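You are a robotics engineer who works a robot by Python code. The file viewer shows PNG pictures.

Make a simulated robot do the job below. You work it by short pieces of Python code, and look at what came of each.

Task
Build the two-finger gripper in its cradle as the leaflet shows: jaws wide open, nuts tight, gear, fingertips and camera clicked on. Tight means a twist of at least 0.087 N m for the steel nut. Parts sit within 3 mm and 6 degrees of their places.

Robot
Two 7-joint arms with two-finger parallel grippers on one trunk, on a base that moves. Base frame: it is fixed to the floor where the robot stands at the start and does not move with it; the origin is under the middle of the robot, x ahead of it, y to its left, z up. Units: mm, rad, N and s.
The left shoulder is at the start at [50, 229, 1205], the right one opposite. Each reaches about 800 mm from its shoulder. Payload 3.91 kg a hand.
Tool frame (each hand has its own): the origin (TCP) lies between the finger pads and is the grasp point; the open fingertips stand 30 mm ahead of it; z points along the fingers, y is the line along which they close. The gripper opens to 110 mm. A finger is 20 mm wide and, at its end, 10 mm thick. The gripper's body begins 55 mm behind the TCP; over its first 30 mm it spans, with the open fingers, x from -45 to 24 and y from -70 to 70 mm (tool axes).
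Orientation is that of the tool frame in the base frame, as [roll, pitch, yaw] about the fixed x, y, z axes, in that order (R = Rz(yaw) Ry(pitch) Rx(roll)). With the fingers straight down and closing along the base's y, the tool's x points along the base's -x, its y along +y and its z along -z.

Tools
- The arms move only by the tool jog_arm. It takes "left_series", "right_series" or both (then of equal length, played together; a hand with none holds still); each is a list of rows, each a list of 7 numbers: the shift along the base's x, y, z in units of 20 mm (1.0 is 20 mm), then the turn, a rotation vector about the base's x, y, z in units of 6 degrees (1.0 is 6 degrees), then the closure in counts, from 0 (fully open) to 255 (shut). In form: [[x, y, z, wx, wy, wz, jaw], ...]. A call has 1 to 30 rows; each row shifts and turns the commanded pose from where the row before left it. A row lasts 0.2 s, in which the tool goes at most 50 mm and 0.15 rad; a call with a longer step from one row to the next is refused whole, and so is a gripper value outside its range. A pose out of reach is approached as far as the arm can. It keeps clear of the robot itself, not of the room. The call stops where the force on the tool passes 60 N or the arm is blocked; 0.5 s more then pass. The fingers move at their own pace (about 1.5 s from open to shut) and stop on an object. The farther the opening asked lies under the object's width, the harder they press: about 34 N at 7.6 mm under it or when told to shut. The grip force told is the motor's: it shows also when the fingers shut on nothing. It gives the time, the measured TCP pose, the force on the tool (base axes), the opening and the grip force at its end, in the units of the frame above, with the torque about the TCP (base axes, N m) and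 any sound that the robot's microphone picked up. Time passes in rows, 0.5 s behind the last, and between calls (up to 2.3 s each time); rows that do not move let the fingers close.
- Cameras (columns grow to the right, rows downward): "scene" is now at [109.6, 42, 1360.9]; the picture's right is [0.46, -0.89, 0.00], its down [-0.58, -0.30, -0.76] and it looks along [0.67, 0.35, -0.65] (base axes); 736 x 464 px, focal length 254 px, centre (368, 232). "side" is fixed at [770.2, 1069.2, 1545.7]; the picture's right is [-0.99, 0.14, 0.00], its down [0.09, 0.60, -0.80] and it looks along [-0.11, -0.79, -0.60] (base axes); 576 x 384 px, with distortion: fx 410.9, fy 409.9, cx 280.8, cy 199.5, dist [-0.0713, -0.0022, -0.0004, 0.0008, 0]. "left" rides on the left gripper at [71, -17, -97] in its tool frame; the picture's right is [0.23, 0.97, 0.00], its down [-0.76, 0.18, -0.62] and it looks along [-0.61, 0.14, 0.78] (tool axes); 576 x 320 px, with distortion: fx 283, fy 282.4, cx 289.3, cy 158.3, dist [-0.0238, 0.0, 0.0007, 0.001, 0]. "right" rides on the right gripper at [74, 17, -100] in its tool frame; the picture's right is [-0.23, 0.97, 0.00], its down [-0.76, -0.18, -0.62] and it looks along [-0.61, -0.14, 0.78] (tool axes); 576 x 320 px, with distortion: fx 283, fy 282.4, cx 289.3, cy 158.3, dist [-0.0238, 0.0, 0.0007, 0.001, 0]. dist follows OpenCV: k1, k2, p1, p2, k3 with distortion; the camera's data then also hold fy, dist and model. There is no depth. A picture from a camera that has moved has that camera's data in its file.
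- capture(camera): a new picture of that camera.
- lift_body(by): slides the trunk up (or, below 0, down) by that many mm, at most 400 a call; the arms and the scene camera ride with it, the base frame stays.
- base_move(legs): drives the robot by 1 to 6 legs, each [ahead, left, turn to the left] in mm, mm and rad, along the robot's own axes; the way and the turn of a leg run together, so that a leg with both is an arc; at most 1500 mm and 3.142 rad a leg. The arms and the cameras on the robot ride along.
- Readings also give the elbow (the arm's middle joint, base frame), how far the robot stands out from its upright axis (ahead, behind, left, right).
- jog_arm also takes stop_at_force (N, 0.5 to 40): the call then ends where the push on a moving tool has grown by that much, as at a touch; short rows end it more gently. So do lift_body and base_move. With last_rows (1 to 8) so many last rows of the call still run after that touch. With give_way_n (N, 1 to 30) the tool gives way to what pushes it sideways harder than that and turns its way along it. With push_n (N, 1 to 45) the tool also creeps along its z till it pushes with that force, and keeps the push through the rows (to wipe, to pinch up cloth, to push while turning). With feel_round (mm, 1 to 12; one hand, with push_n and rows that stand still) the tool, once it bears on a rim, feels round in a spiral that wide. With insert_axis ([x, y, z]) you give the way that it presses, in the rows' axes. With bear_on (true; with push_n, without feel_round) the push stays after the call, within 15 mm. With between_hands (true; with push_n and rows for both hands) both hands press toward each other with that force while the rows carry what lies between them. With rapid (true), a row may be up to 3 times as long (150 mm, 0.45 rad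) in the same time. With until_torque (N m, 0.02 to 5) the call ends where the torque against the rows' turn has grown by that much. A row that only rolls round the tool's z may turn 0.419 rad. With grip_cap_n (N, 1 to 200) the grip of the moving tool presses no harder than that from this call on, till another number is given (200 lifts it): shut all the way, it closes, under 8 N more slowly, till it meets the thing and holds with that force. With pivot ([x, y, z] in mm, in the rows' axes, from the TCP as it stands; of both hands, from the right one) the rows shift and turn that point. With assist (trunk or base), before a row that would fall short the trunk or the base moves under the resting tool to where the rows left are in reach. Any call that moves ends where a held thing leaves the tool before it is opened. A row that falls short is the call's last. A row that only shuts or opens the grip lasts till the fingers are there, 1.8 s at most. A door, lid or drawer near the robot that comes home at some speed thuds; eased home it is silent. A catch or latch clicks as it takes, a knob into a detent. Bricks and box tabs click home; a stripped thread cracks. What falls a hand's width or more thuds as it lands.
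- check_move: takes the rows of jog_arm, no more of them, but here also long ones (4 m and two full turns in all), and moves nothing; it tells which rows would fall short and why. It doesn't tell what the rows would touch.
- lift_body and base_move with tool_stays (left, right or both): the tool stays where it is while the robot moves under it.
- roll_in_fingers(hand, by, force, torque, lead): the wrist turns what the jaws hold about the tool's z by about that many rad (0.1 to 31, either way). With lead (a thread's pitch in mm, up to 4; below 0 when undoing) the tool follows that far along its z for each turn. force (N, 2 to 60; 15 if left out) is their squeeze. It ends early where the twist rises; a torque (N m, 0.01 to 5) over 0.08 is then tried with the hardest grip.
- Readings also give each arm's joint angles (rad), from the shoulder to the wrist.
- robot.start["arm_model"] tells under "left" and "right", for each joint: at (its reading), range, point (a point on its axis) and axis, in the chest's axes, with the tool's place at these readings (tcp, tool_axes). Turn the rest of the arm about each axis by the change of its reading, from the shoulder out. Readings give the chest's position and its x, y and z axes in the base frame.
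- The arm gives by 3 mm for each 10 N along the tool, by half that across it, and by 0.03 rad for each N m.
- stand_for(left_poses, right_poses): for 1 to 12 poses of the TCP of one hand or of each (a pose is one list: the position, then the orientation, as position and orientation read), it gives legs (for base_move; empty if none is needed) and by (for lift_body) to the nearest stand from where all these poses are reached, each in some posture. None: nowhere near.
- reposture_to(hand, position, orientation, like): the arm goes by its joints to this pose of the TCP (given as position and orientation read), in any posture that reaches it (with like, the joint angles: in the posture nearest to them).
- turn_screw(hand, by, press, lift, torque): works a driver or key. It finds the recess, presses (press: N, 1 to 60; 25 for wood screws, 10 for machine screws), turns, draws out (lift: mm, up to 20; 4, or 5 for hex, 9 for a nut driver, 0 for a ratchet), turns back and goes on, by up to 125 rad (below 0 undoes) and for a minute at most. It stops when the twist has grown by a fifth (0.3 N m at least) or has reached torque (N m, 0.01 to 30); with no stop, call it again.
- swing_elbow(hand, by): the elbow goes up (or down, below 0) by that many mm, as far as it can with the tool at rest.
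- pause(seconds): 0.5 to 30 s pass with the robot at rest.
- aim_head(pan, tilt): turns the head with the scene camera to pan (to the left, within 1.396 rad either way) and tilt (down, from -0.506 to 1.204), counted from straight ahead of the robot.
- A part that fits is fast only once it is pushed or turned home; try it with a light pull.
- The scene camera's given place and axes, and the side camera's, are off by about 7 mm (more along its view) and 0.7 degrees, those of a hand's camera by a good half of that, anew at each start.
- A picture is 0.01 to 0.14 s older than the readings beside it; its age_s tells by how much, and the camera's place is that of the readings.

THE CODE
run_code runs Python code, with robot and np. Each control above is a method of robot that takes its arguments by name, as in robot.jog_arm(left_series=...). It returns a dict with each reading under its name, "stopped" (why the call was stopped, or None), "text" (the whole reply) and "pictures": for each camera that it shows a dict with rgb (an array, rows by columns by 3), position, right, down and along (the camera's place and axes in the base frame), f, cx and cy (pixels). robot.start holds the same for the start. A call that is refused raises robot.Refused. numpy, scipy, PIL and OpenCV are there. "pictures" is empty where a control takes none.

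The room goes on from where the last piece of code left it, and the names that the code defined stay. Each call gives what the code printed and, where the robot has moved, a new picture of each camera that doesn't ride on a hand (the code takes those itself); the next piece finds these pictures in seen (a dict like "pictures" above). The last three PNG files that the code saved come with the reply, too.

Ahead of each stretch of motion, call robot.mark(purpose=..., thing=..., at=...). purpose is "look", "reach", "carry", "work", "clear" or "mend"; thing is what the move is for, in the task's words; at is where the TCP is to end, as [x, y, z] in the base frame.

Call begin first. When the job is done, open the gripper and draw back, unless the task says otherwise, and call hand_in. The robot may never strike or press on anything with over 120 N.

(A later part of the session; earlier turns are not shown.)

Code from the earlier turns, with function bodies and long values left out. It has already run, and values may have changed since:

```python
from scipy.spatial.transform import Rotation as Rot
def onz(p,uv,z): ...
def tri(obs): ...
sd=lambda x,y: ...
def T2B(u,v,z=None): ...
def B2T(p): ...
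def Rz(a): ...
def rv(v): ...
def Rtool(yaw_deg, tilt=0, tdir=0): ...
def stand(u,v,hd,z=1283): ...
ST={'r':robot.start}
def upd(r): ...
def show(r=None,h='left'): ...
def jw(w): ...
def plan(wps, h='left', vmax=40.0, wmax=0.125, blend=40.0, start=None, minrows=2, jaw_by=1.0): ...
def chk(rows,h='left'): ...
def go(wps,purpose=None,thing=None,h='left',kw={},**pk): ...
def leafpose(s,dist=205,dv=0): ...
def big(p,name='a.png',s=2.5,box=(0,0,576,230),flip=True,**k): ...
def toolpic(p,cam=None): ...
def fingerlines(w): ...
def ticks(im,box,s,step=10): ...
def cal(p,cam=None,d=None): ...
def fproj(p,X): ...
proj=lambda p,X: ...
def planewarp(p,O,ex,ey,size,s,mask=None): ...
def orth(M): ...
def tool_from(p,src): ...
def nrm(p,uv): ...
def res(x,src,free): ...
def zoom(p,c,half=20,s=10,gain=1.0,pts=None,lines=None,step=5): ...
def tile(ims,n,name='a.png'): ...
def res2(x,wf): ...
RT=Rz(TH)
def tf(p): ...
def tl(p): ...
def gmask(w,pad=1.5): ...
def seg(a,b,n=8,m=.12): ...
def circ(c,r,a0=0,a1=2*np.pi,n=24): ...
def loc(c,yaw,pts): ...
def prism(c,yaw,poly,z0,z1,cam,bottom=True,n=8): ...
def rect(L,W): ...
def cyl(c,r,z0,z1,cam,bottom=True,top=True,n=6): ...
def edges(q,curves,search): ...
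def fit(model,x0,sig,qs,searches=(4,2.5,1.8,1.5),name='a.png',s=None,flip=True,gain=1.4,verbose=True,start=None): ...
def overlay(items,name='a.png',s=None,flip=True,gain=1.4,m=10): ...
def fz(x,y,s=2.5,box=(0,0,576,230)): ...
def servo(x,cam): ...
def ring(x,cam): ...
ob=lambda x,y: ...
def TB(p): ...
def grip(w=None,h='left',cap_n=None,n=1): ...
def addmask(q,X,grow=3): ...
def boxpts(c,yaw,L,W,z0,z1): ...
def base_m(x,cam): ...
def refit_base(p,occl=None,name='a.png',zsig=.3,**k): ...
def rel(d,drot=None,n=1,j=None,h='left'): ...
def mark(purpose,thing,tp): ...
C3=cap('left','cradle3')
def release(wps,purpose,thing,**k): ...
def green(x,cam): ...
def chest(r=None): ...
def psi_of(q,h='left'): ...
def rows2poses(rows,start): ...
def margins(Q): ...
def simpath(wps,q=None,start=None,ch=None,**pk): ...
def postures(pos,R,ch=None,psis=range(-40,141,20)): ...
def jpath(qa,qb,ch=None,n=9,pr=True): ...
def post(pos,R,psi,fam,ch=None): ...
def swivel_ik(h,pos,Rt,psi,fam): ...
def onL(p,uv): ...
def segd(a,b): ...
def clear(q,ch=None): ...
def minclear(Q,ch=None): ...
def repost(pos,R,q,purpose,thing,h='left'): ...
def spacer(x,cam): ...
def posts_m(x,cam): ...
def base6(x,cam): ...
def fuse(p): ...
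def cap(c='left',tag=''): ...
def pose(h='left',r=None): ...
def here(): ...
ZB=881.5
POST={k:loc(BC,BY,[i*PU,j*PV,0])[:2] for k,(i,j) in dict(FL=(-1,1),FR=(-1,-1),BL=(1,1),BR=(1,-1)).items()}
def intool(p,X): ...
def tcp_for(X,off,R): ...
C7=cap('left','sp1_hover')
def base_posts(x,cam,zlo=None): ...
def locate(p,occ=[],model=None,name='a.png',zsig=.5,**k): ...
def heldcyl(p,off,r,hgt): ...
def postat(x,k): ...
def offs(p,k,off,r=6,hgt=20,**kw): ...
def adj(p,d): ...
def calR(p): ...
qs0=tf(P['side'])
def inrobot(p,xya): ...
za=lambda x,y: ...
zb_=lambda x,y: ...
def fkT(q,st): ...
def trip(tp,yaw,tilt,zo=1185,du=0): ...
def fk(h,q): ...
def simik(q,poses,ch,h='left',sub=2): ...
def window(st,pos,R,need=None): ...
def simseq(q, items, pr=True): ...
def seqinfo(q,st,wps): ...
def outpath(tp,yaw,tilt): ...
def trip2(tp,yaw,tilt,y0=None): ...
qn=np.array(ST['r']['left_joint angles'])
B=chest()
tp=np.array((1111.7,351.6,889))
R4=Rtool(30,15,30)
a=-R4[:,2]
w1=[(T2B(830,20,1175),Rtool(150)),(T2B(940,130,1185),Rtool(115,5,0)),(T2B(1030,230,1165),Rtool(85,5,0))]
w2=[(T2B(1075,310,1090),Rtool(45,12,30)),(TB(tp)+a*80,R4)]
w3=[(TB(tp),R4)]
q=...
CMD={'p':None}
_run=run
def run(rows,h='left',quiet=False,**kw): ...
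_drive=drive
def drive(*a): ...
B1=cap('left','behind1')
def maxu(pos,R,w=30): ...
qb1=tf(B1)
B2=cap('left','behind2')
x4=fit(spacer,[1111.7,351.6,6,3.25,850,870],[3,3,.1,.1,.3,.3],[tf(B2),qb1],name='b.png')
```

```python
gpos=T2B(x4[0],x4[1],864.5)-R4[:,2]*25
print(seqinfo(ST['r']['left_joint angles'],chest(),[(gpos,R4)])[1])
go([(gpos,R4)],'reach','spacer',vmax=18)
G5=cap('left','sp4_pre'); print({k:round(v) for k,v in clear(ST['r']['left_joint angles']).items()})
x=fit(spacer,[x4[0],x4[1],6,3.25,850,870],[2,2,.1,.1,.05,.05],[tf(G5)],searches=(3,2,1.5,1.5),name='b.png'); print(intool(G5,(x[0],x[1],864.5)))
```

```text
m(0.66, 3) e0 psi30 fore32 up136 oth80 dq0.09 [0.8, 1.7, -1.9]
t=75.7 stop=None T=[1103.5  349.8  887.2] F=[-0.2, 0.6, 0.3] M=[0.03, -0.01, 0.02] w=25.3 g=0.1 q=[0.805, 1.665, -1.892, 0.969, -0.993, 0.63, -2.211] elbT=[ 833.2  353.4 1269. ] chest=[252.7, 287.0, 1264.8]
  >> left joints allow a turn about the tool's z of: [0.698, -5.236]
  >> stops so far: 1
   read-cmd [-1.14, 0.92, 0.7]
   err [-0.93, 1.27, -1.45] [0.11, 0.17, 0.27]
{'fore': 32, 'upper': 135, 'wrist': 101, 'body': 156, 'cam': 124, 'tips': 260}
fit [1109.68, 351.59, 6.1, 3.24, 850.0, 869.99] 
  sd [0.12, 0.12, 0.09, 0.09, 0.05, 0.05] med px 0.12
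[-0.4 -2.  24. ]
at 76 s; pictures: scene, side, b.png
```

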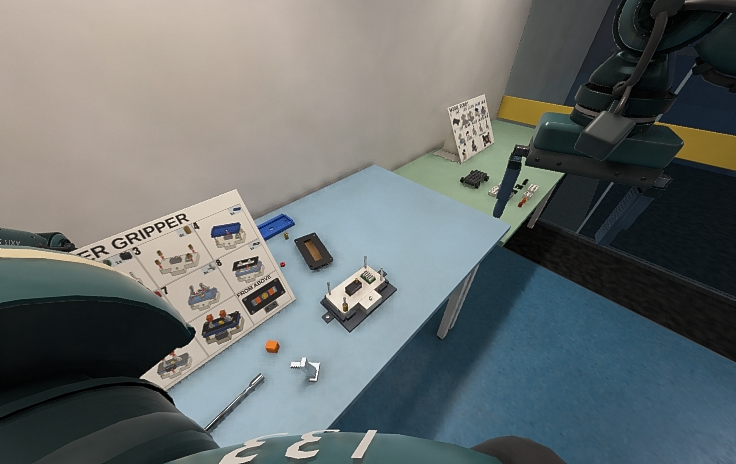

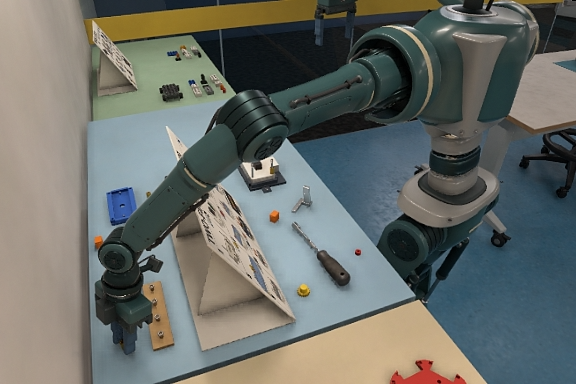

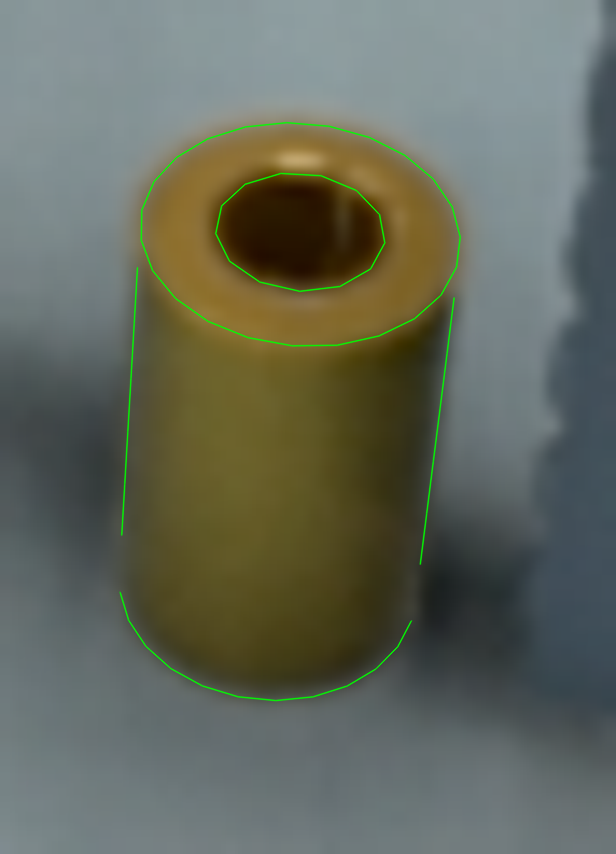

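```python
run(rel((1.0,-1.7,.5),j=jw(19)),quiet=True); grip()
G6=cap('left','sp4_held')
x=fit(spacer,[x[0],x[1],6,3.25,850,870],[2,2,.1,.1,.05,.05],[tf(G6)],searches=(3,2,1.5,1.5),name='b.png'); off=intool(G6,(x[0],x[1],850)); print(off, intool(G6,(x[0],x[1],864.5)))
AX=G6['tool'][1].T@np.array([0,0,1.])
qn=np.array(ST['r']['left_joint angles']); B=chest(); t=here()
wb=[(T2B(t[0]-3,t[1]-2,930),R4),(T2B(1070,310,1090),Rtool(30,15,30)),(T2B(1030,240,1185),Rtool(25,18,25)),(T2B(930,120,1192),Rtool(20,18,20))]
q1_,i=seqinfo(qn,B,wb); print(i)
for vC in(200,165,140):
  Cc=stand(310,vC,-90,1265); print(vC,B2T(fkT(q1_,Cc)[0]),[round(min(clear(q1_,stand(311,225+(vC-225)*s,-72-18*s,1265)).values())) for s in(0,.3,.6,1)])
  for k,yaw in(('BR',0),('FR',0),('BL',0)):
    R=Rtool(yaw,15,yaw); w=[(tcp_for((*POST[k],1000),off,R),R),(tcp_for((*POST[k],932),off,R),R)]
    q2_,i=seqinfo(q1_,Cc,w); q3_,i3=seqinfo(q2_,Cc,[(tcp_for((*POST[k],882),off,R),R)])
    q4_,i4=seqinfo(q3_,Cc,[w[0],(T2B(930,-130,1040),Rtool(20,5,20)),(T2B(1060,-60,1020),Rtool(25,0,20)),(T2B(1039,27,970),Rtool(25)),(T2B(1039,27,889),Rtool(25))])
    print('  ',k,i,'|',i3,'|',i4)
```

```text
t=77.3 stop=None T=[1105.8  348.1  887.3] F=[0.3, -0.2, 0.9] M=[-0.02, -0.01, -0.01] w=10.7 g=33.5 q=[0.805, 1.658, -1.892, 0.96, -0.991, 0.634, -2.215] elbT=[ 834.9  350.4 1266.7] chest=[252.6, 287.0, 1264.8]
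  >> left joints allow a turn about the tool's z of: [0.698, -5.236]
  >> stops so far: 1
   read-cmd [0.15, 0.97, 0.3]
fit [1110.75, 351.67, 6.0, 3.26, 850.0, 870.0] 
  sd [0.24, 0.27, 0.09, 0.1, 0.05, 0.05] med px 0.09
[ 3.6 -0.2 37.1] [-0.2 -0.2 23.1]
m(0.36, 2) e0 psi67 fore39 up143 oth36 dq0.12 [0.5, 2.1, -0.5]
200 [ 868.   -88.6 1192.1] [37, 37, 41, 78]
   BR m(0.18, 1) e0 psi51 fore217 up205 oth83 dq0.34 [-1.0, 2.2, 0.4] | m(0.0, 1) e0 psi46 fore217 up218 oth144 dq0.09 [-1.1, 2.2, 0.4] | m(0.05, 1) e0 psi32 fore33 up138 oth18 dq0.34 [0.2, 1.7, -1.3]
   FR m(0.12, 1) e0 psi48 fore236 up223 oth85 dq0.31 [-1.0, 2.3, 0.4] | m(0.0, 1) e0 psi39 fore263 up253 oth184 dq0.09 [-1.1, 2.4, 0.4] | m(0.05, 1) e0 psi31 fore33 up139 oth19 dq0.21 [0.2, 1.7, -1.3]
   BL m(0.12, 4) e0 psi76 fore133 up127 oth80 dq0.13 [0.1, 1.6, -0.6] | m(0.19, 4) e0 psi78 fore96 up93 oth71 dq0.08 [0.1, 1.5, -0.7] | m(0.13, 4) e0 psi33 fore32 up101 oth18 dq0.20 [0.3, 1.7, -1.4]
165 [ 868.  -123.6 1192.1] [37, 37, 42, 102]
   BR m(0.24, 1) e0 psi55 fore201 up187 oth107 dq0.38 [-0.9, 2.1, 0.3] | m(0.04, 1) e0 psi49 fore207 up205 oth144 dq0.10 [-1.1, 2.1, 0.4] | m(0.1, 1) e4 psi27 fore35 up148 oth18 dq0.52 [0.4, 1.7, -1.6]
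   FR m(0.16, 1) e0 psi50 fore223 up208 oth107 dq0.31 [-1.0, 2.2, 0.4] | m(0.0, 1) e0 psi44 fore253 up242 oth184 dq0.09 [-1.1, 2.3, 0.4] | m(0.05, 1) e0 psi27 fore35 up149 oth19 dq0.30 [0.4, 1.7, -1.6]
   BL m(0.02, 4) e0 psi66 fore162 up161 oth94 dq0.14 [0.2, 1.7, -0.8] | m(0.1, 4) e0 psi68 fore123 up122 oth71 dq0.08 [0.1, 1.6, -0.9] | m(0.03, 4) e0 psi29 fore34 up132 oth18 dq0.18 [0.5, 1.7, -1.6]
140 [ 868.  -148.6 1192.1] [37, 37, 43, 122]
   BR m(0.31, 1) e0 psi58 fore161 up149 oth126 dq0.40 [-0.8, 2.0, 0.3] | m(0.08, 1) e0 psi51 fore199 up196 oth144 dq0.12 [-1.1, 2.1, 0.3] | m(0.14, 1) e0 psi25 fore35 up138 oth18 dq0.67 [0.6, 1.8, -1.8]
   FR m(0.18, 1) e0 psi53 fore210 up195 oth126 dq0.35 [-1.0, 2.2, 0.4] | m(0.0, 1) e0 psi47 fore246 up234 oth184 dq0.10 [-1.1, 2.3, 0.4] | m(0.06, 1) e0 psi25 fore36 up153 oth19 dq0.36 [0.6, 1.8, -1.7]
   BL m(0.0, 4) e11 psi50 fore199 up222 oth94 dq0.30 [-0.2, 1.9, -0.6] | m(0.04, 4) e0 psi57 fore146 up153 oth71 dq0.11 [-0.3, 1.7, -0.6] | m(0.0, 4) e10 psi22 fore36 up156 oth18 dq0.21 [0.4, 1.8, -1.6]
at 77 s; pictures: scene, side, b.png
```

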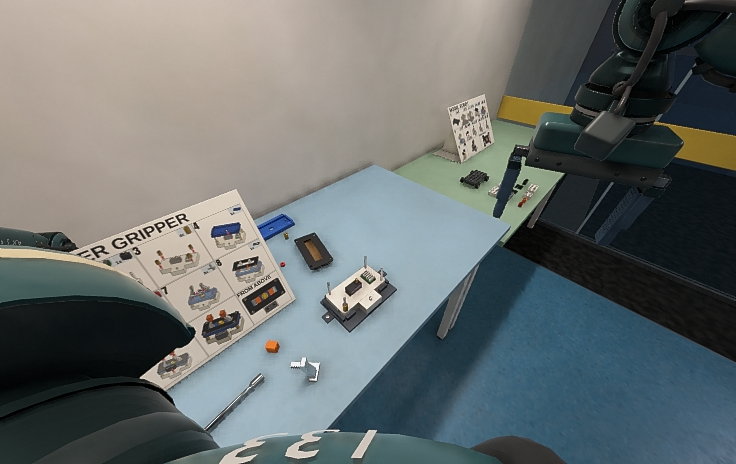

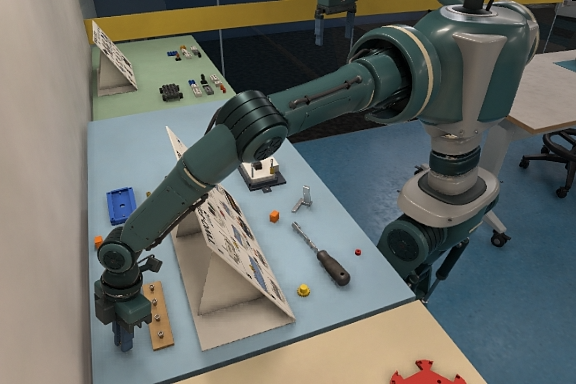

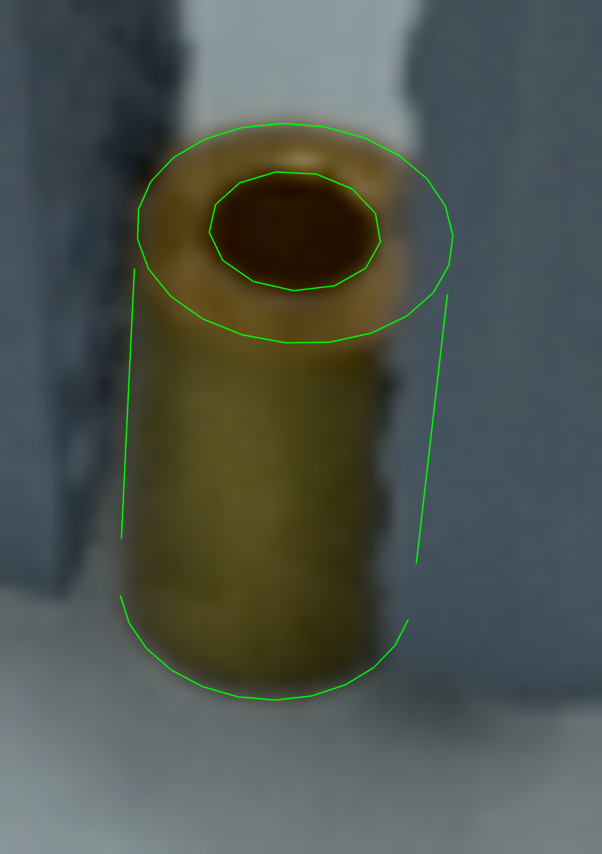

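```python
go(wb,'carry','spacer',blend=40,vmax=36)
drive(309,200,-90,'carry','spacer')
R=Rtool(0,15,0); w=[(tcp_for((*POST['BL'],990),off,R),R),(tcp_for((*POST['BL'],932),off,R),R)]
print(seqinfo(ST['r']['left_joint angles'],chest(),w)[1],chk(plan(w)))
```

```text
t=81.0 stop=None T=[ 930.2  118.3 1190.8] F=[0.2, -0.2, -0.3] M=[0.02, 0.02, -0.03] w=10.6 g=34.1 q=[0.562, 2.059, -0.546, 1.941, -1.477, 1.529, -1.426] elbT=[ 786.7  390.9 1389.9] chest=[252.7, 287.1, 1264.5]
  >> left joints allow a turn about the tool's z of: [1.571, -4.538]
  >> stops so far: 1
   read-cmd [-0.06, -0.17, -1.41]
   err [0.19, -1.68, -1.2] [-0.08, -0.24, -0.27]
base T [308.4 199.1] -90.48 None
t=82.5 stop=None T=[ 863.5  -95.1 1192.2] F=[-0.1, 0.3, -0.4] M=[-0.01, -0.02, 0.01] w=10.6 g=34.3 q=[0.564, 2.059, -0.548, 1.941, -1.477, 1.529, -1.426] elbT=[ 815.1  202.6 1388. ] chest=[255.2, 263.4, 1265.8]
  >> stops so far: 1
m(0.13, 4) e0 psi74 fore138 up133 oth86 dq0.12 [0.3, 1.6, -0.8] every row is in reach
at 83 s; pictures: scene, side
```

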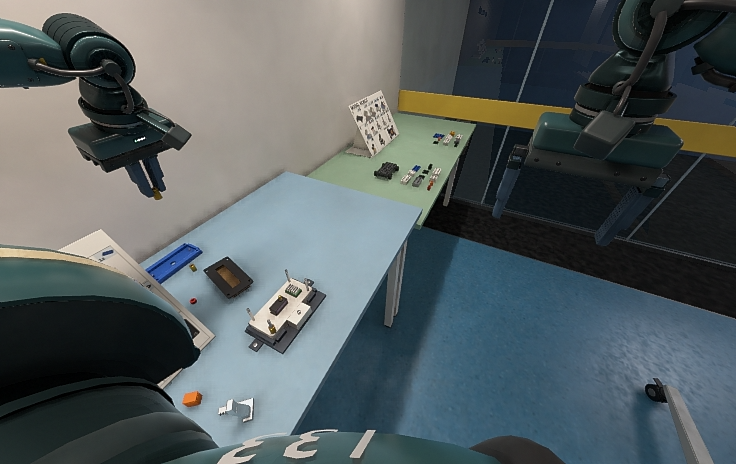

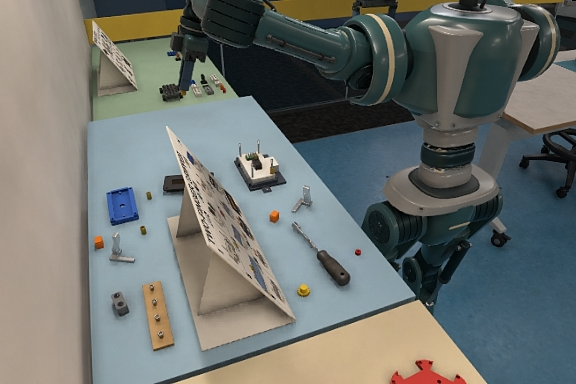

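```python
F1=cap('left','far1'); big(F1,'c.png')
go(w,'carry','spacer',blend=25,vmax=32)
C11=cap('left','sp4_hover'); big(C11,'b.png'); d=offs(C11,'BL',off)
```

```text
t=85.1 stop=None T=[707.9 -70.3 968.4] F=[-0.6, -0.5, -0.1] M=[-0.01, -0.02, 0.0] w=10.6 g=34.3 q=[0.264, 1.628, -0.764, 2.346, -2.08, 1.374, -0.703] elbT=[ 846.8  133.1 1272.7] chest=[255.1, 262.9, 1265.8]
  >> left joints allow a turn about the tool's z of: [2.269, -3.665]
  >> stops so far: 1
   read-cmd [-0.67, 0.12, -0.39]
   err [-0.67, 0.12, -0.39] [-0.1, 0.03, -0.34]
fit [686.38, -131.51, 881.52, -0.21] 
  sd [0.16, 0.14, 0.26, 0.14] med px 0.1
part bottom [713.9 -70.1 931.7] over base 50.17 corr [2.19, -0.22]
at 85 s; pictures: scene, side, c.png, b.png, a.png
```

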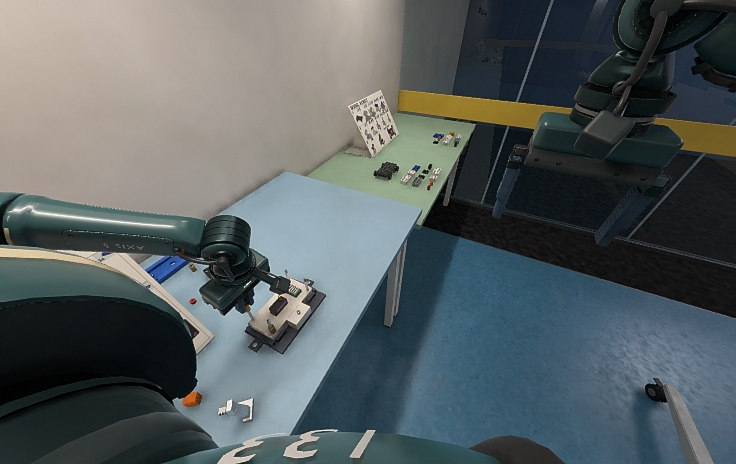

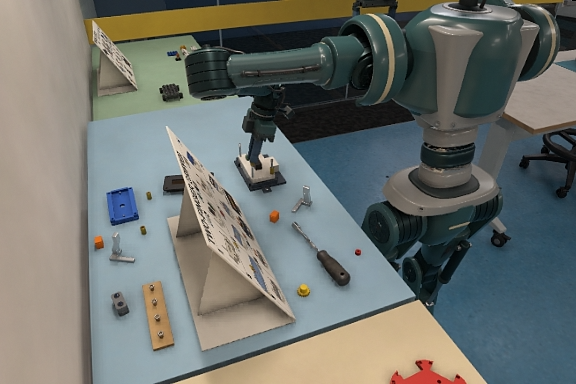

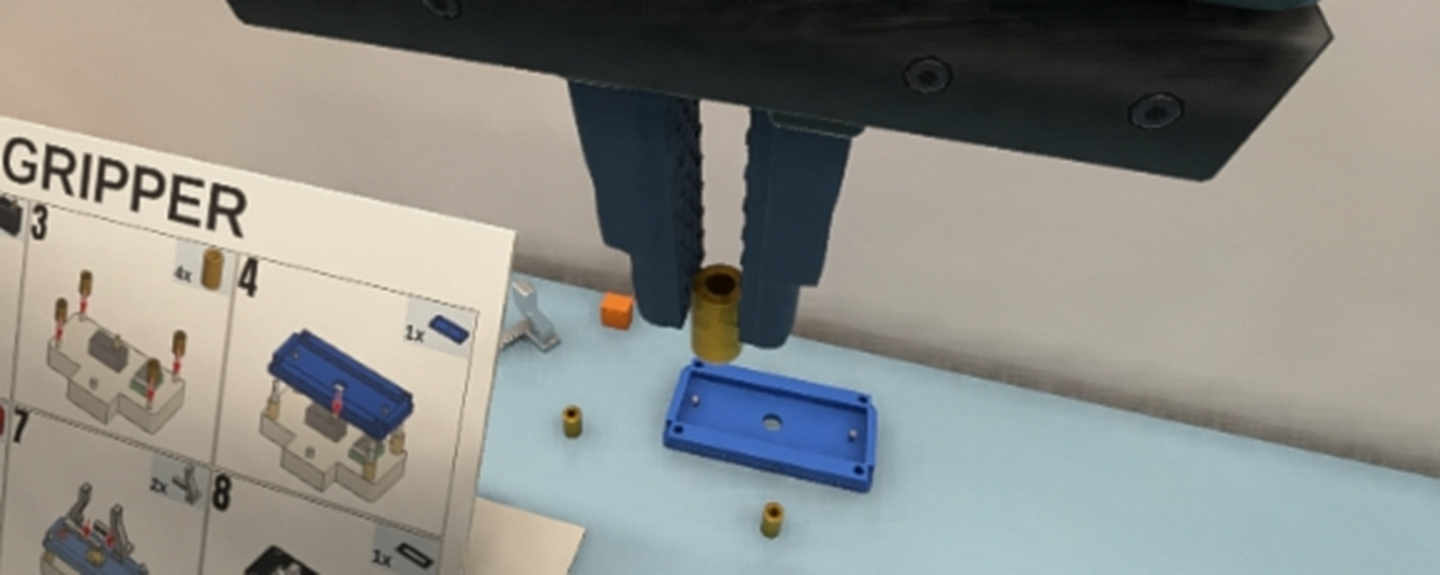

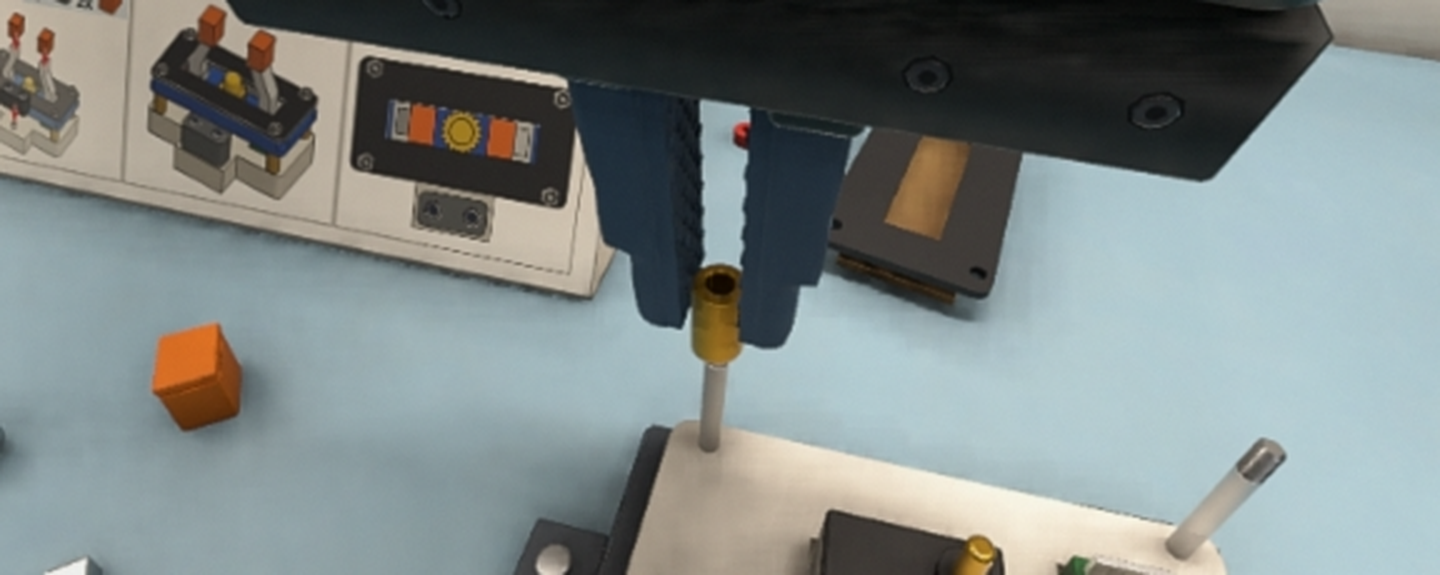

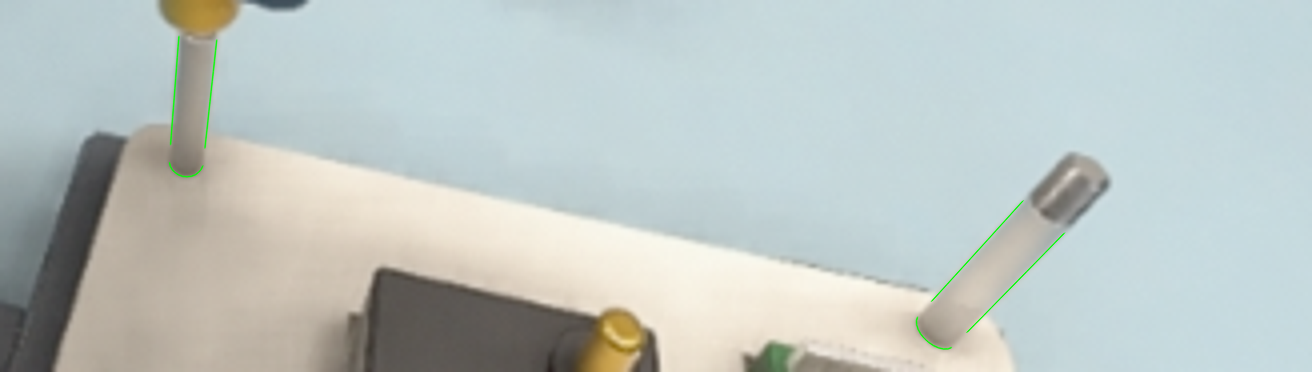

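```python
mark('carry','spacer',(710,-70.5,919))
run(rel((d[0]*.9,d[1],-1.5),n=2)+rel((0,0,-1.5)))
C12=cap('left','sp4_hover2'); d=offs(C12,'BL',off)
```

```text
t=86.0 stop=None T=[709.7 -70.  966.8] F=[-1.7, -0.6, 1.5] M=[-0.03, 0.13, 0.02] w=10.6 g=34.1 q=[0.258, 1.632, -0.77, 2.339, -2.082, 1.358, -0.709] elbT=[ 846.7  132.8 1272.4] chest=[254.9, 262.9, 1265.8]
  >> left joints allow a turn about the tool's z of: [2.269, -3.665]
  >> stops so far: 1
   read-cmd [-0.83, 0.64, 1.01]
fit [686.78, -131.2, 881.33, -0.3] 
  sd [0.16, 0.14, 0.28, 0.14] med px 0.09
part bottom [715.9 -69.9 929.4] over base 48.07 corr [0.74, -0.24]
at 86 s; pictures: scene, side, a.png
```

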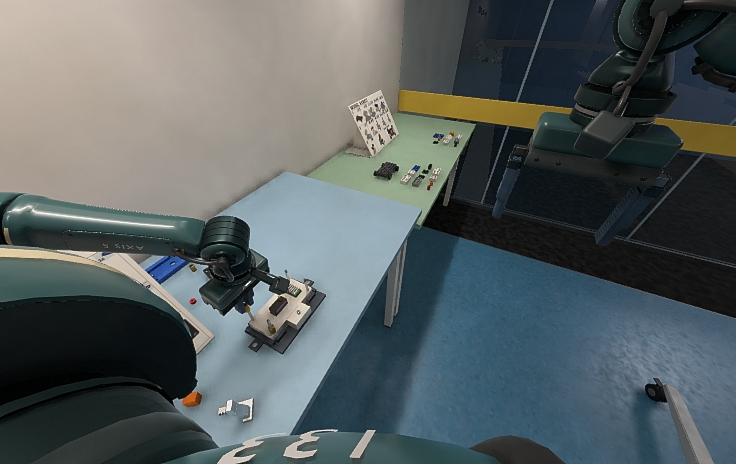

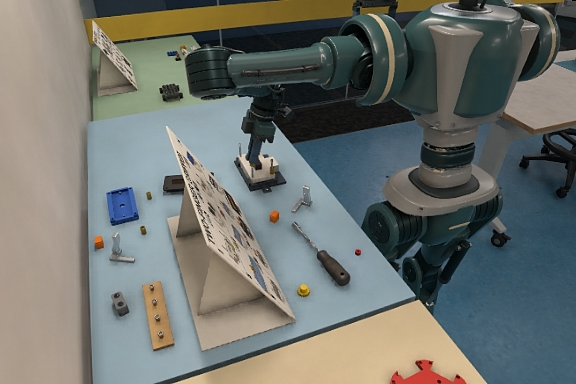

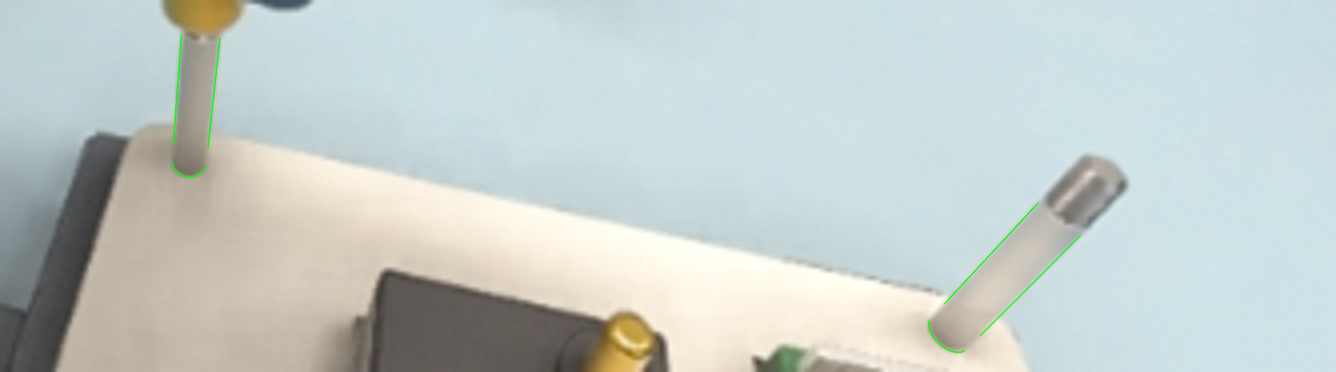

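```python
r=upd(robot.pause(seconds=1)); show()
C13=cap('left','sp4_hover3')
tile([zoom(p,(289,85),(25,45),9,1.3)[::-1,::-1] for p in(G6,C11,C12)],3,'b.png')
def post1(x,cam):
    u,v,zt,zs=x; return cyl((u,v),2.92,ZB,zs-2,cam,top=False,n=10)+cyl((u,v),2.95,zs+1,zt-1,cam,top='far',bottom=False,n=4)+[circ([u,v,zt],2.0,n=12)]
for p,k in((C12,'BR'),(C7,'BR'),(C7,'FR'),(C3,'BL')):
    fit(post1,[*POST[k],927,919],[2,2,3,0],[tf(p)],name='a.png' if p is C12 else None)
```

```text
t=87.0 stop=None T=[709.8 -70.  966.8] F=[-3.3, 0.2, 0.1] M=[-0.04, 0.11, -0.04] w=10.6 g=34.2 q=[0.258, 1.632, -0.77, 2.337, -2.08, 1.358, -0.709] elbT=[ 846.7  132.8 1272.4] chest=[254.8, 262.9, 1265.8]
  >> stops so far: 1
box (264, 40, 314, 130) s 9
box (264, 40, 314, 130) s 9
box (264, 40, 314, 130) s 9
fit [715.82, -192.51, 926.99, 919.0] 
  sd [0.18, 0.18, 0.26, 0.0] med px 0.11
fit [714.85, -193.31, 926.9, 919.0] 
  sd [0.07, 0.25, 0.33, 0.0] med px 0.1
fit [655.78, -193.32, 926.68, 919.0] 
  sd [0.17, 0.27, 0.37, 0.0] med px 0.1
fit [715.1, -70.59, 927.34, 919.0] 
  sd [0.15, 0.12, 0.47, 0.0] med px 0.1
at 87 s; pictures: scene, side, b.png, a.png
```

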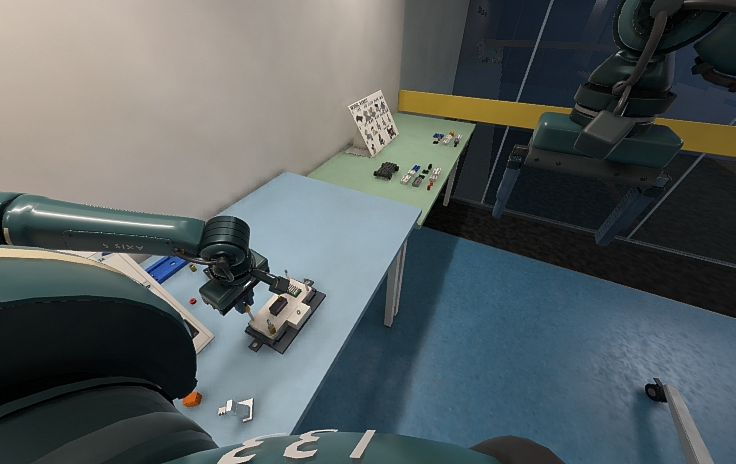

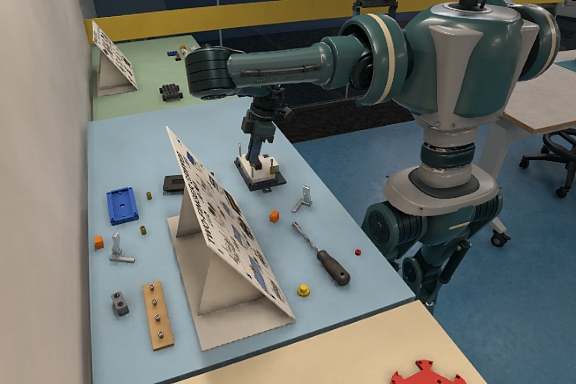

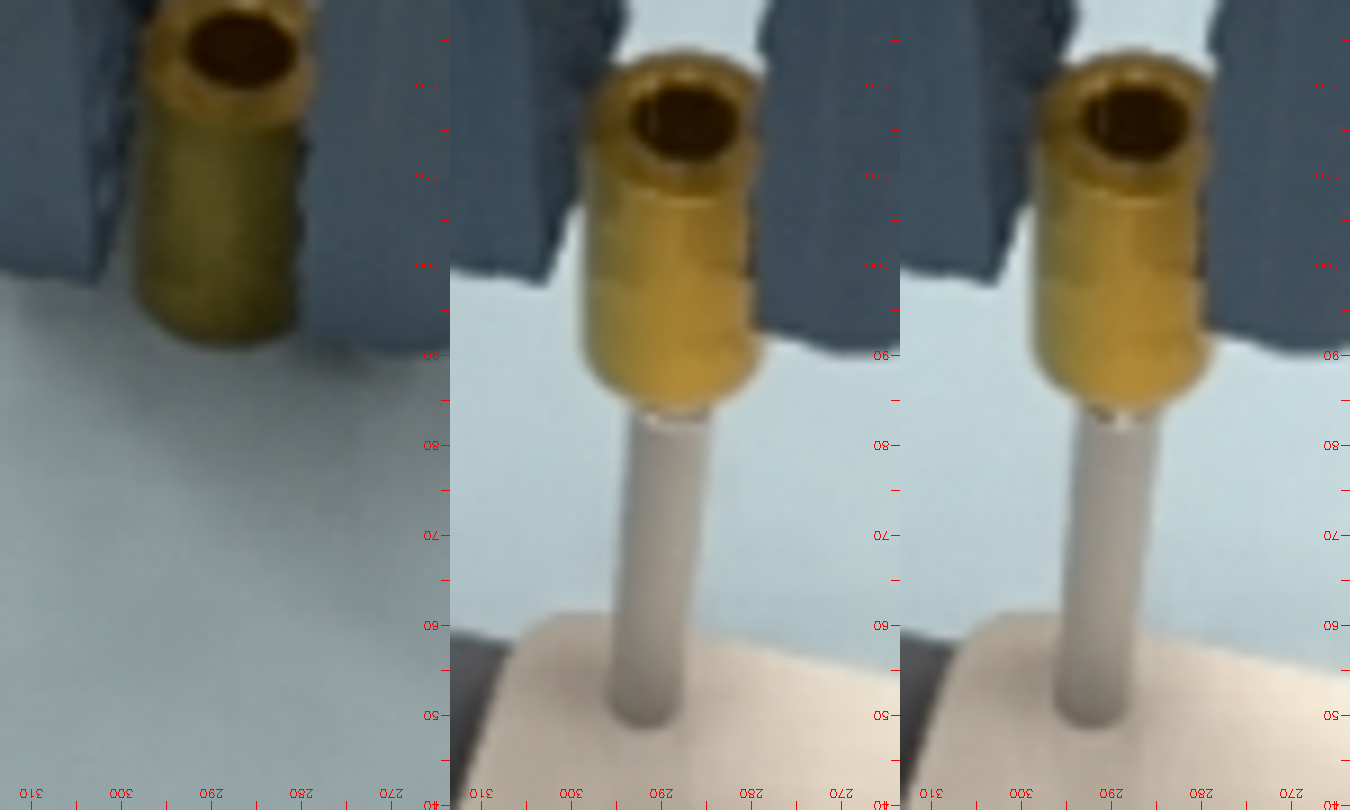

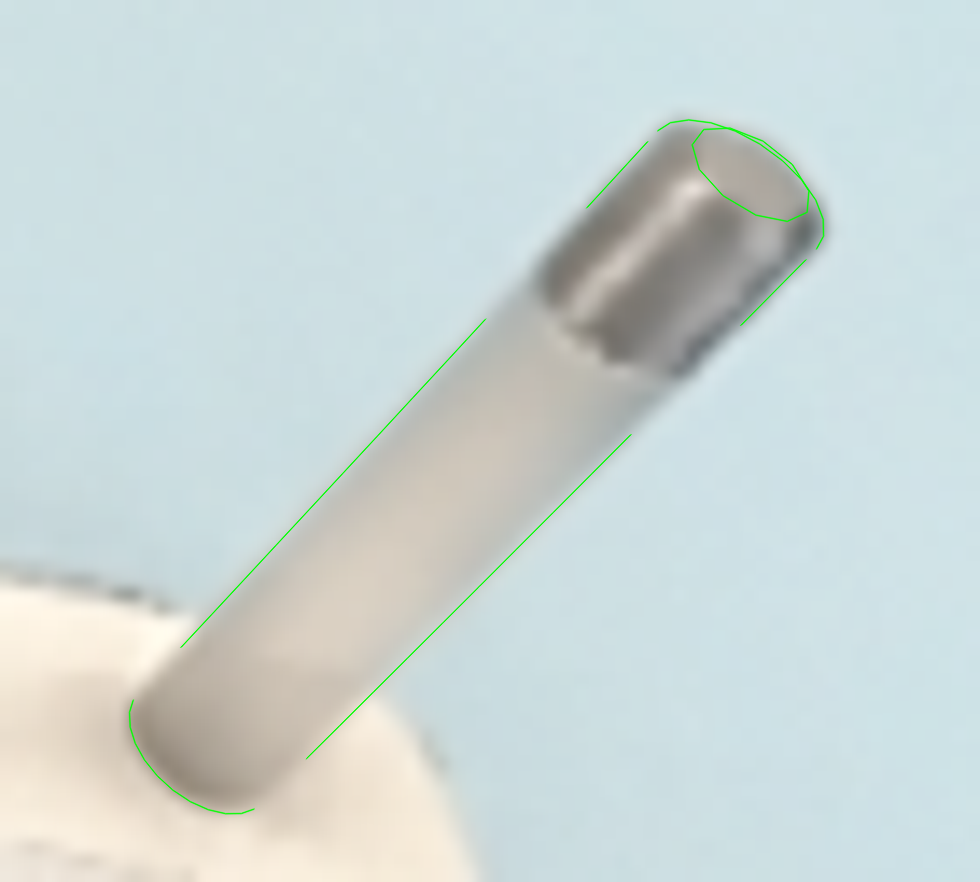

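```python
tile([zoom(p,(289,105),(20,32),9,1.3)[::-1,::-1] for p in(G5,G6,F1,C11,C13)],5,'b.png')
for p in(G6,F1,C11,C13):
    t,R=p['tool']; c=B2T(t+R@off); ax=RT.T@R@AX
    def m(x,cam):
        cs=cyl((x[0],x[1]),6,x[2],x[2]+20,cam)+[circ([x[0],x[1],x[2]+20],3.25,n=14)]
        Rr=Rot.align_vectors([ax],[[0,0,1.]])[0].as_matrix(); return [(k-c)@Rr.T+c for k in cs]
    x=fit(m,[c[0],c[1],c[2]-(0 if p is G6 else 6)],[2,1,3],[tf(p)],name=None,verbose=False); print(p['tag'],(x-c).round(2).tolist(),p['read']['left_gripper_width'])
```

```text
box (269, 73, 309, 137) s 9
box (269, 73, 309, 137) s 9
box (269, 73, 309, 137) s 9
box (269, 73, 309, 137) s 9
box (269, 73, 309, 137) s 9
sp4_held [0.06, 0.04, -0.08] 10.7
far1 [0.9, 0.12, -7.0] 10.6
sp4_hover [0.74, 0.04, -6.81] 10.6
sp4_hover3 [0.71, 0.01, -6.78] 10.6
at 87 s; pictures: b.png
```

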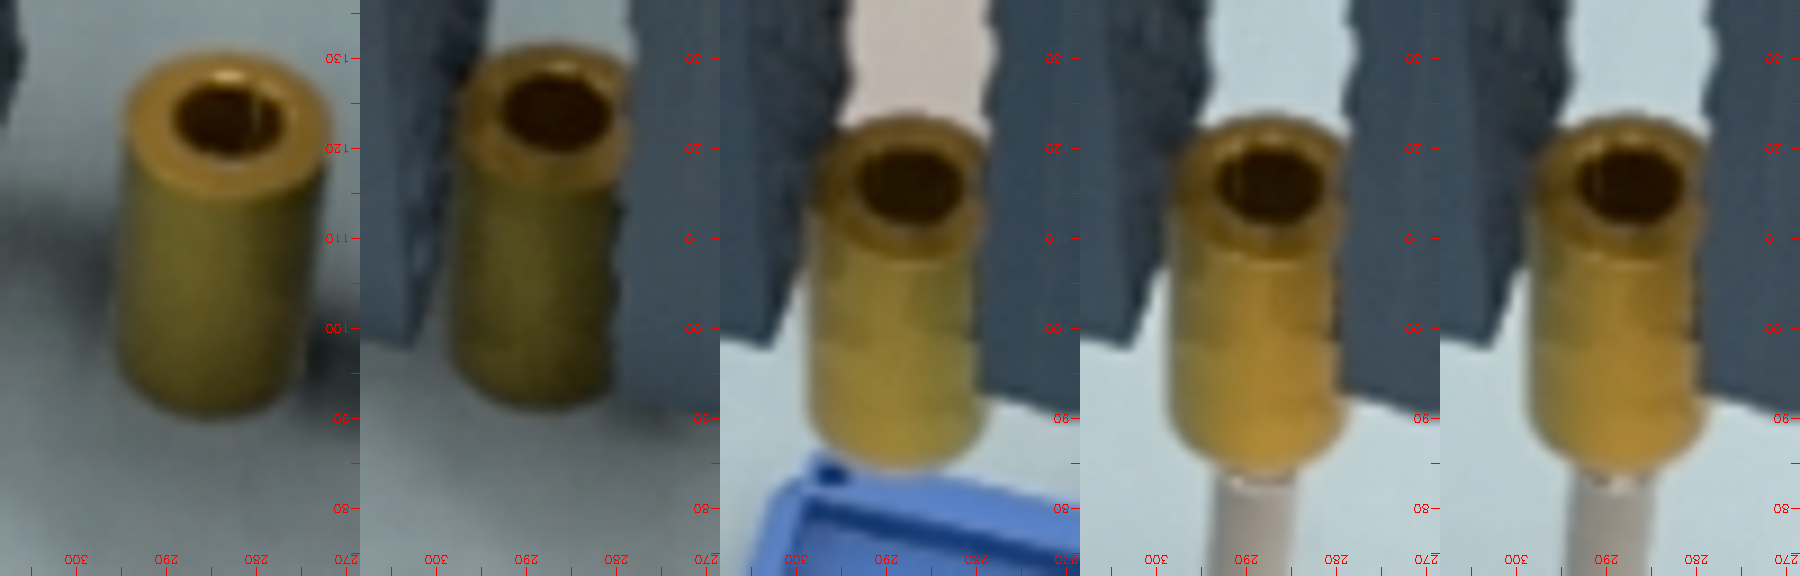

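```python
off=off+AX*(-6.8)+C13['tool'][1].T@RT@np.array([.5,0,0])
mark('carry','spacer',(709.3,-70,925))
r=run(rel((-.5,0,-1))+rel((0,0,-6),n=3)+rel((0,0,-30),n=10)+rel((0,0,-7),n=4),stop_at_force=10,give_way_n=2)
C14=cap('left','sp4_down'); t,R=C14['tool']; print(B2T(t+R@off)); big(C14)
```

```text
t=88.6 stop=stopped in row 6 (left hand): the force on the tool changed by as much as was asked; the commanded pose now lies on the row's line, as far along as the tool got T=[710.6 -72.7 961.3] F=[-0.1, -0.1, 0.0] M=[0.01, 0.02, 0.0] w=10.6 g=33.9 q=[0.253, 1.613, -0.771, 2.328, -2.1, 1.368, -0.707] elbT=[ 847.3  129.6 1268.1] chest=[255.1, 262.9, 1265.6]
  >> left joints allow a turn about the tool's z of: [2.269, -3.665]
  >> stops so far: 1
  >> stopped in row 6 (left hand): the force on the tool changed by as much as was asked; the commanded pose now lies on the row's line, as far along as the tool got
[716.6 -71.9 917. ]
at 89 s; pictures: scene, side, a.png
```

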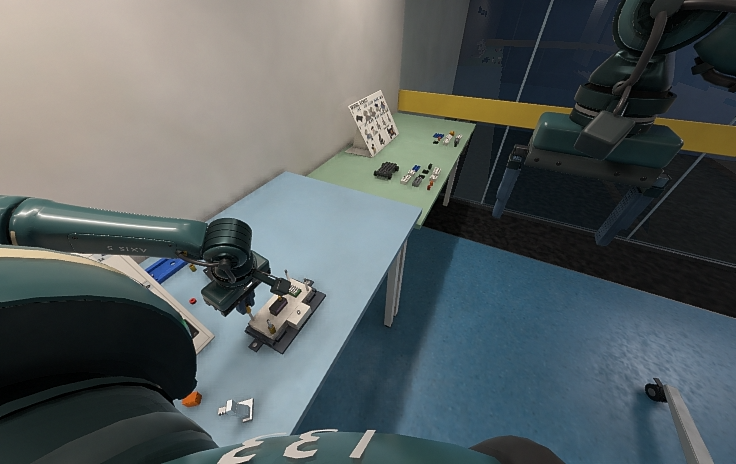

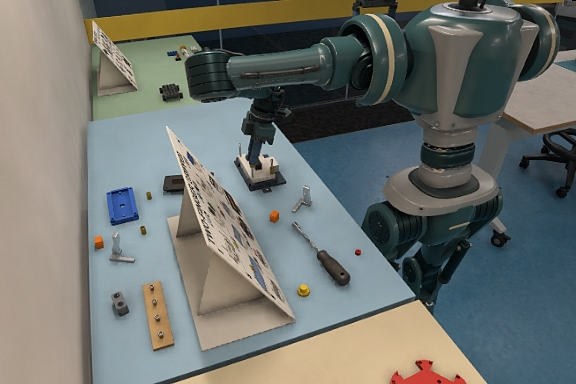

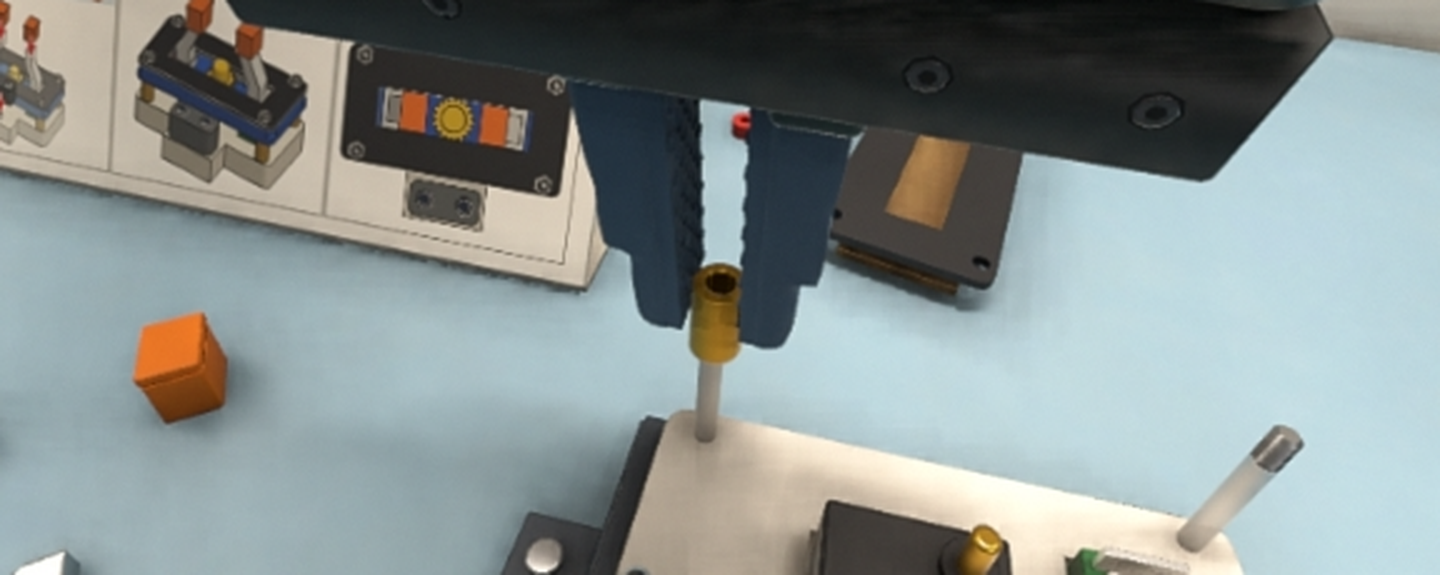

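```python
def inhand_cyl(p,off,AX,r=6,ri=3.25,hgt=20,sig=(1,.5,1),name=None,tilt=0):
    t,R=p['tool']; c=B2T(t+R@off); ax=RT.T@R@AX
    def m(x,cam):
        Rr=rv(np.radians([x[3],x[4],0]))@Rot.align_vectors([ax],[[0,0,1.]])[0].as_matrix()
        cs=cyl((x[0],x[1]),r,x[2],x[2]+hgt,cam)+[circ([x[0],x[1],x[2]+hgt],ri,n=14)]
        return [(k-x[:3])@Rr.T+x[:3] for k in cs]
    x=fit(m,[*c,0,0],[*sig,tilt,tilt],[tf(p)],name=name,verbose=False,searches=(3,2,1.5,1.5)); print('in-hand shift',(x[:3]-c).round(2).tolist(),x[3:].round(1)); return intool(p,x[:3])
o2=inhand_cyl(C14,off,AX,name='b.png',tilt=2,sig=(.5,.5,.5))
d=offs(C14,'BL',o2)
print(np.degrees(Rot.from_matrix(RT.T@C14['tool'][1]@Rtool(0,15,0).T@RT).as_rotvec()).round(2).tolist())
tile([zoom(p,(289,85),(25,45),9,1.3)[::-1,::-1] for p in(C13,C14)],2,'c.png')
```

```text
in-hand shift [0.21, 0.34, 0.13] [0.6 0.7]
fit [686.69, -132.21, 881.03, -0.07] 
  sd [0.18, 0.15, 0.34, 0.15] med px 0.1
part bottom [716.8 -71.5 917.2] over base 36.16 corr [-0.51, 0.54]
[-0.02, -0.03, -0.17]
box (264, 40, 314, 130) s 9
box (264, 40, 314, 130) s 9
at 89 s; pictures: b.png, a.png, c.png
```

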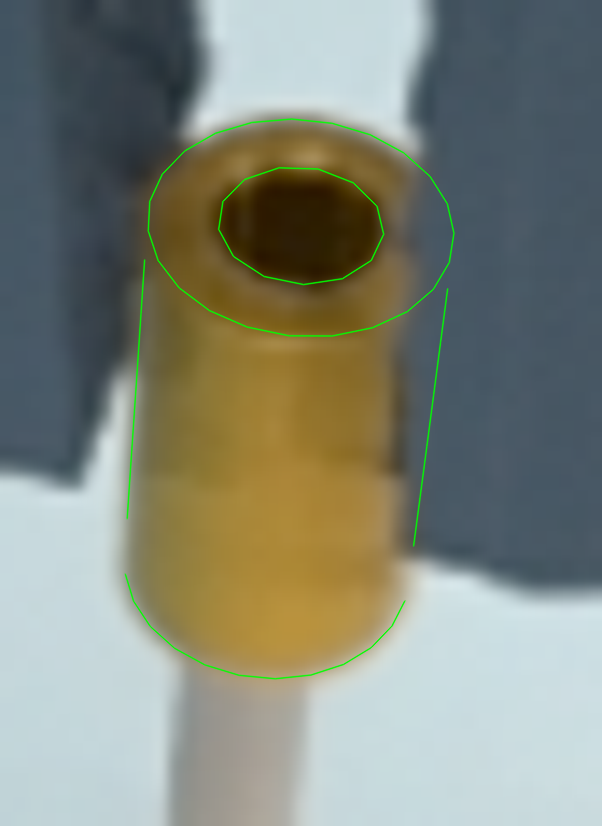

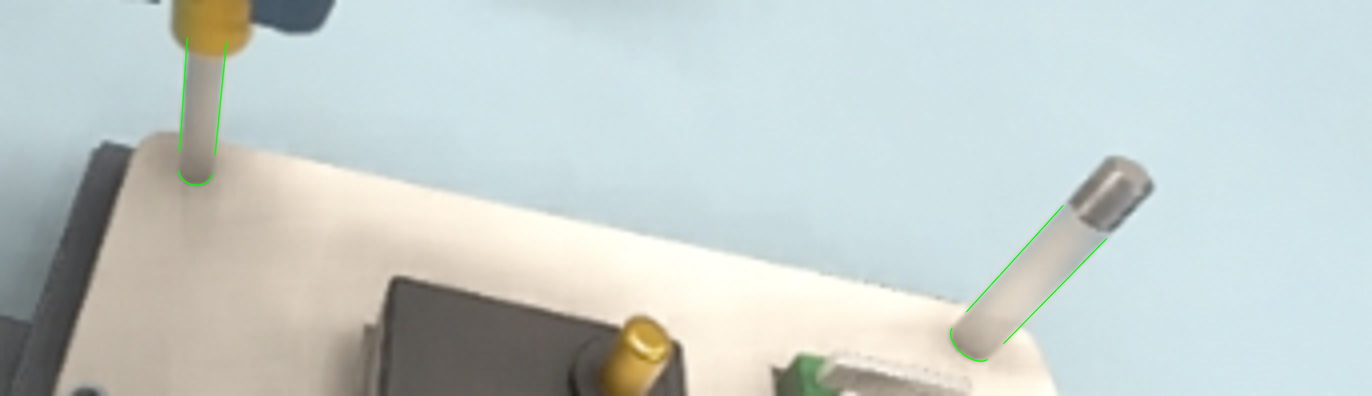

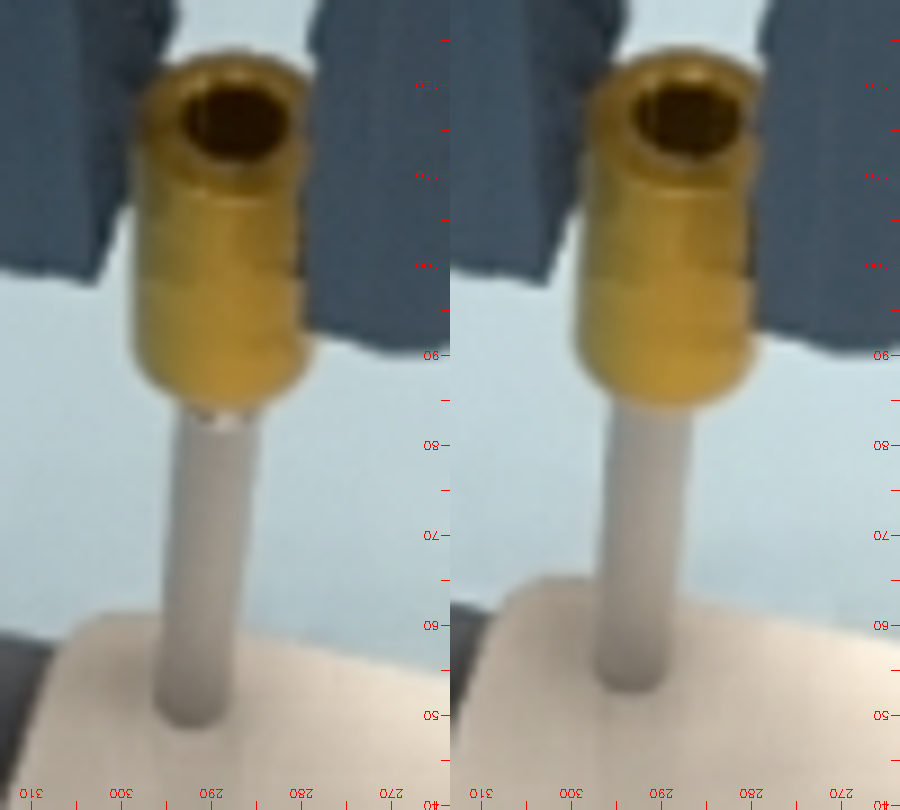

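```python
off=o2
r=run(rel((-.5,.9,.3))+rel((0,0,-5),n=3)+rel((0,0,-27),n=9)+rel((0,0,-6),n=4),stop_at_force=10,give_way_n=3)
C14=cap('left','sp4_down2'); t,R=C14['tool']; print(B2T(t+R@off)); big(C14)
```

```text
t=92.2 stop=None T=[708.6 -70.9 924.7] F=[-0.5, 0.7, 6.1] M=[0.02, -0.07, 0.0] w=10.6 g=34.0 q=[0.204, 1.525, -0.815, 2.265, -2.213, 1.346, -0.689] elbT=[ 847.   124.7 1238.3] chest=[254.8, 263.1, 1265.9]
  >> left joints allow a turn about the tool's z of: [2.269, -3.665]
  >> stops so far: 1
[716.8 -70.3 881.2]
at 92 s; pictures: scene, side, a.png
```

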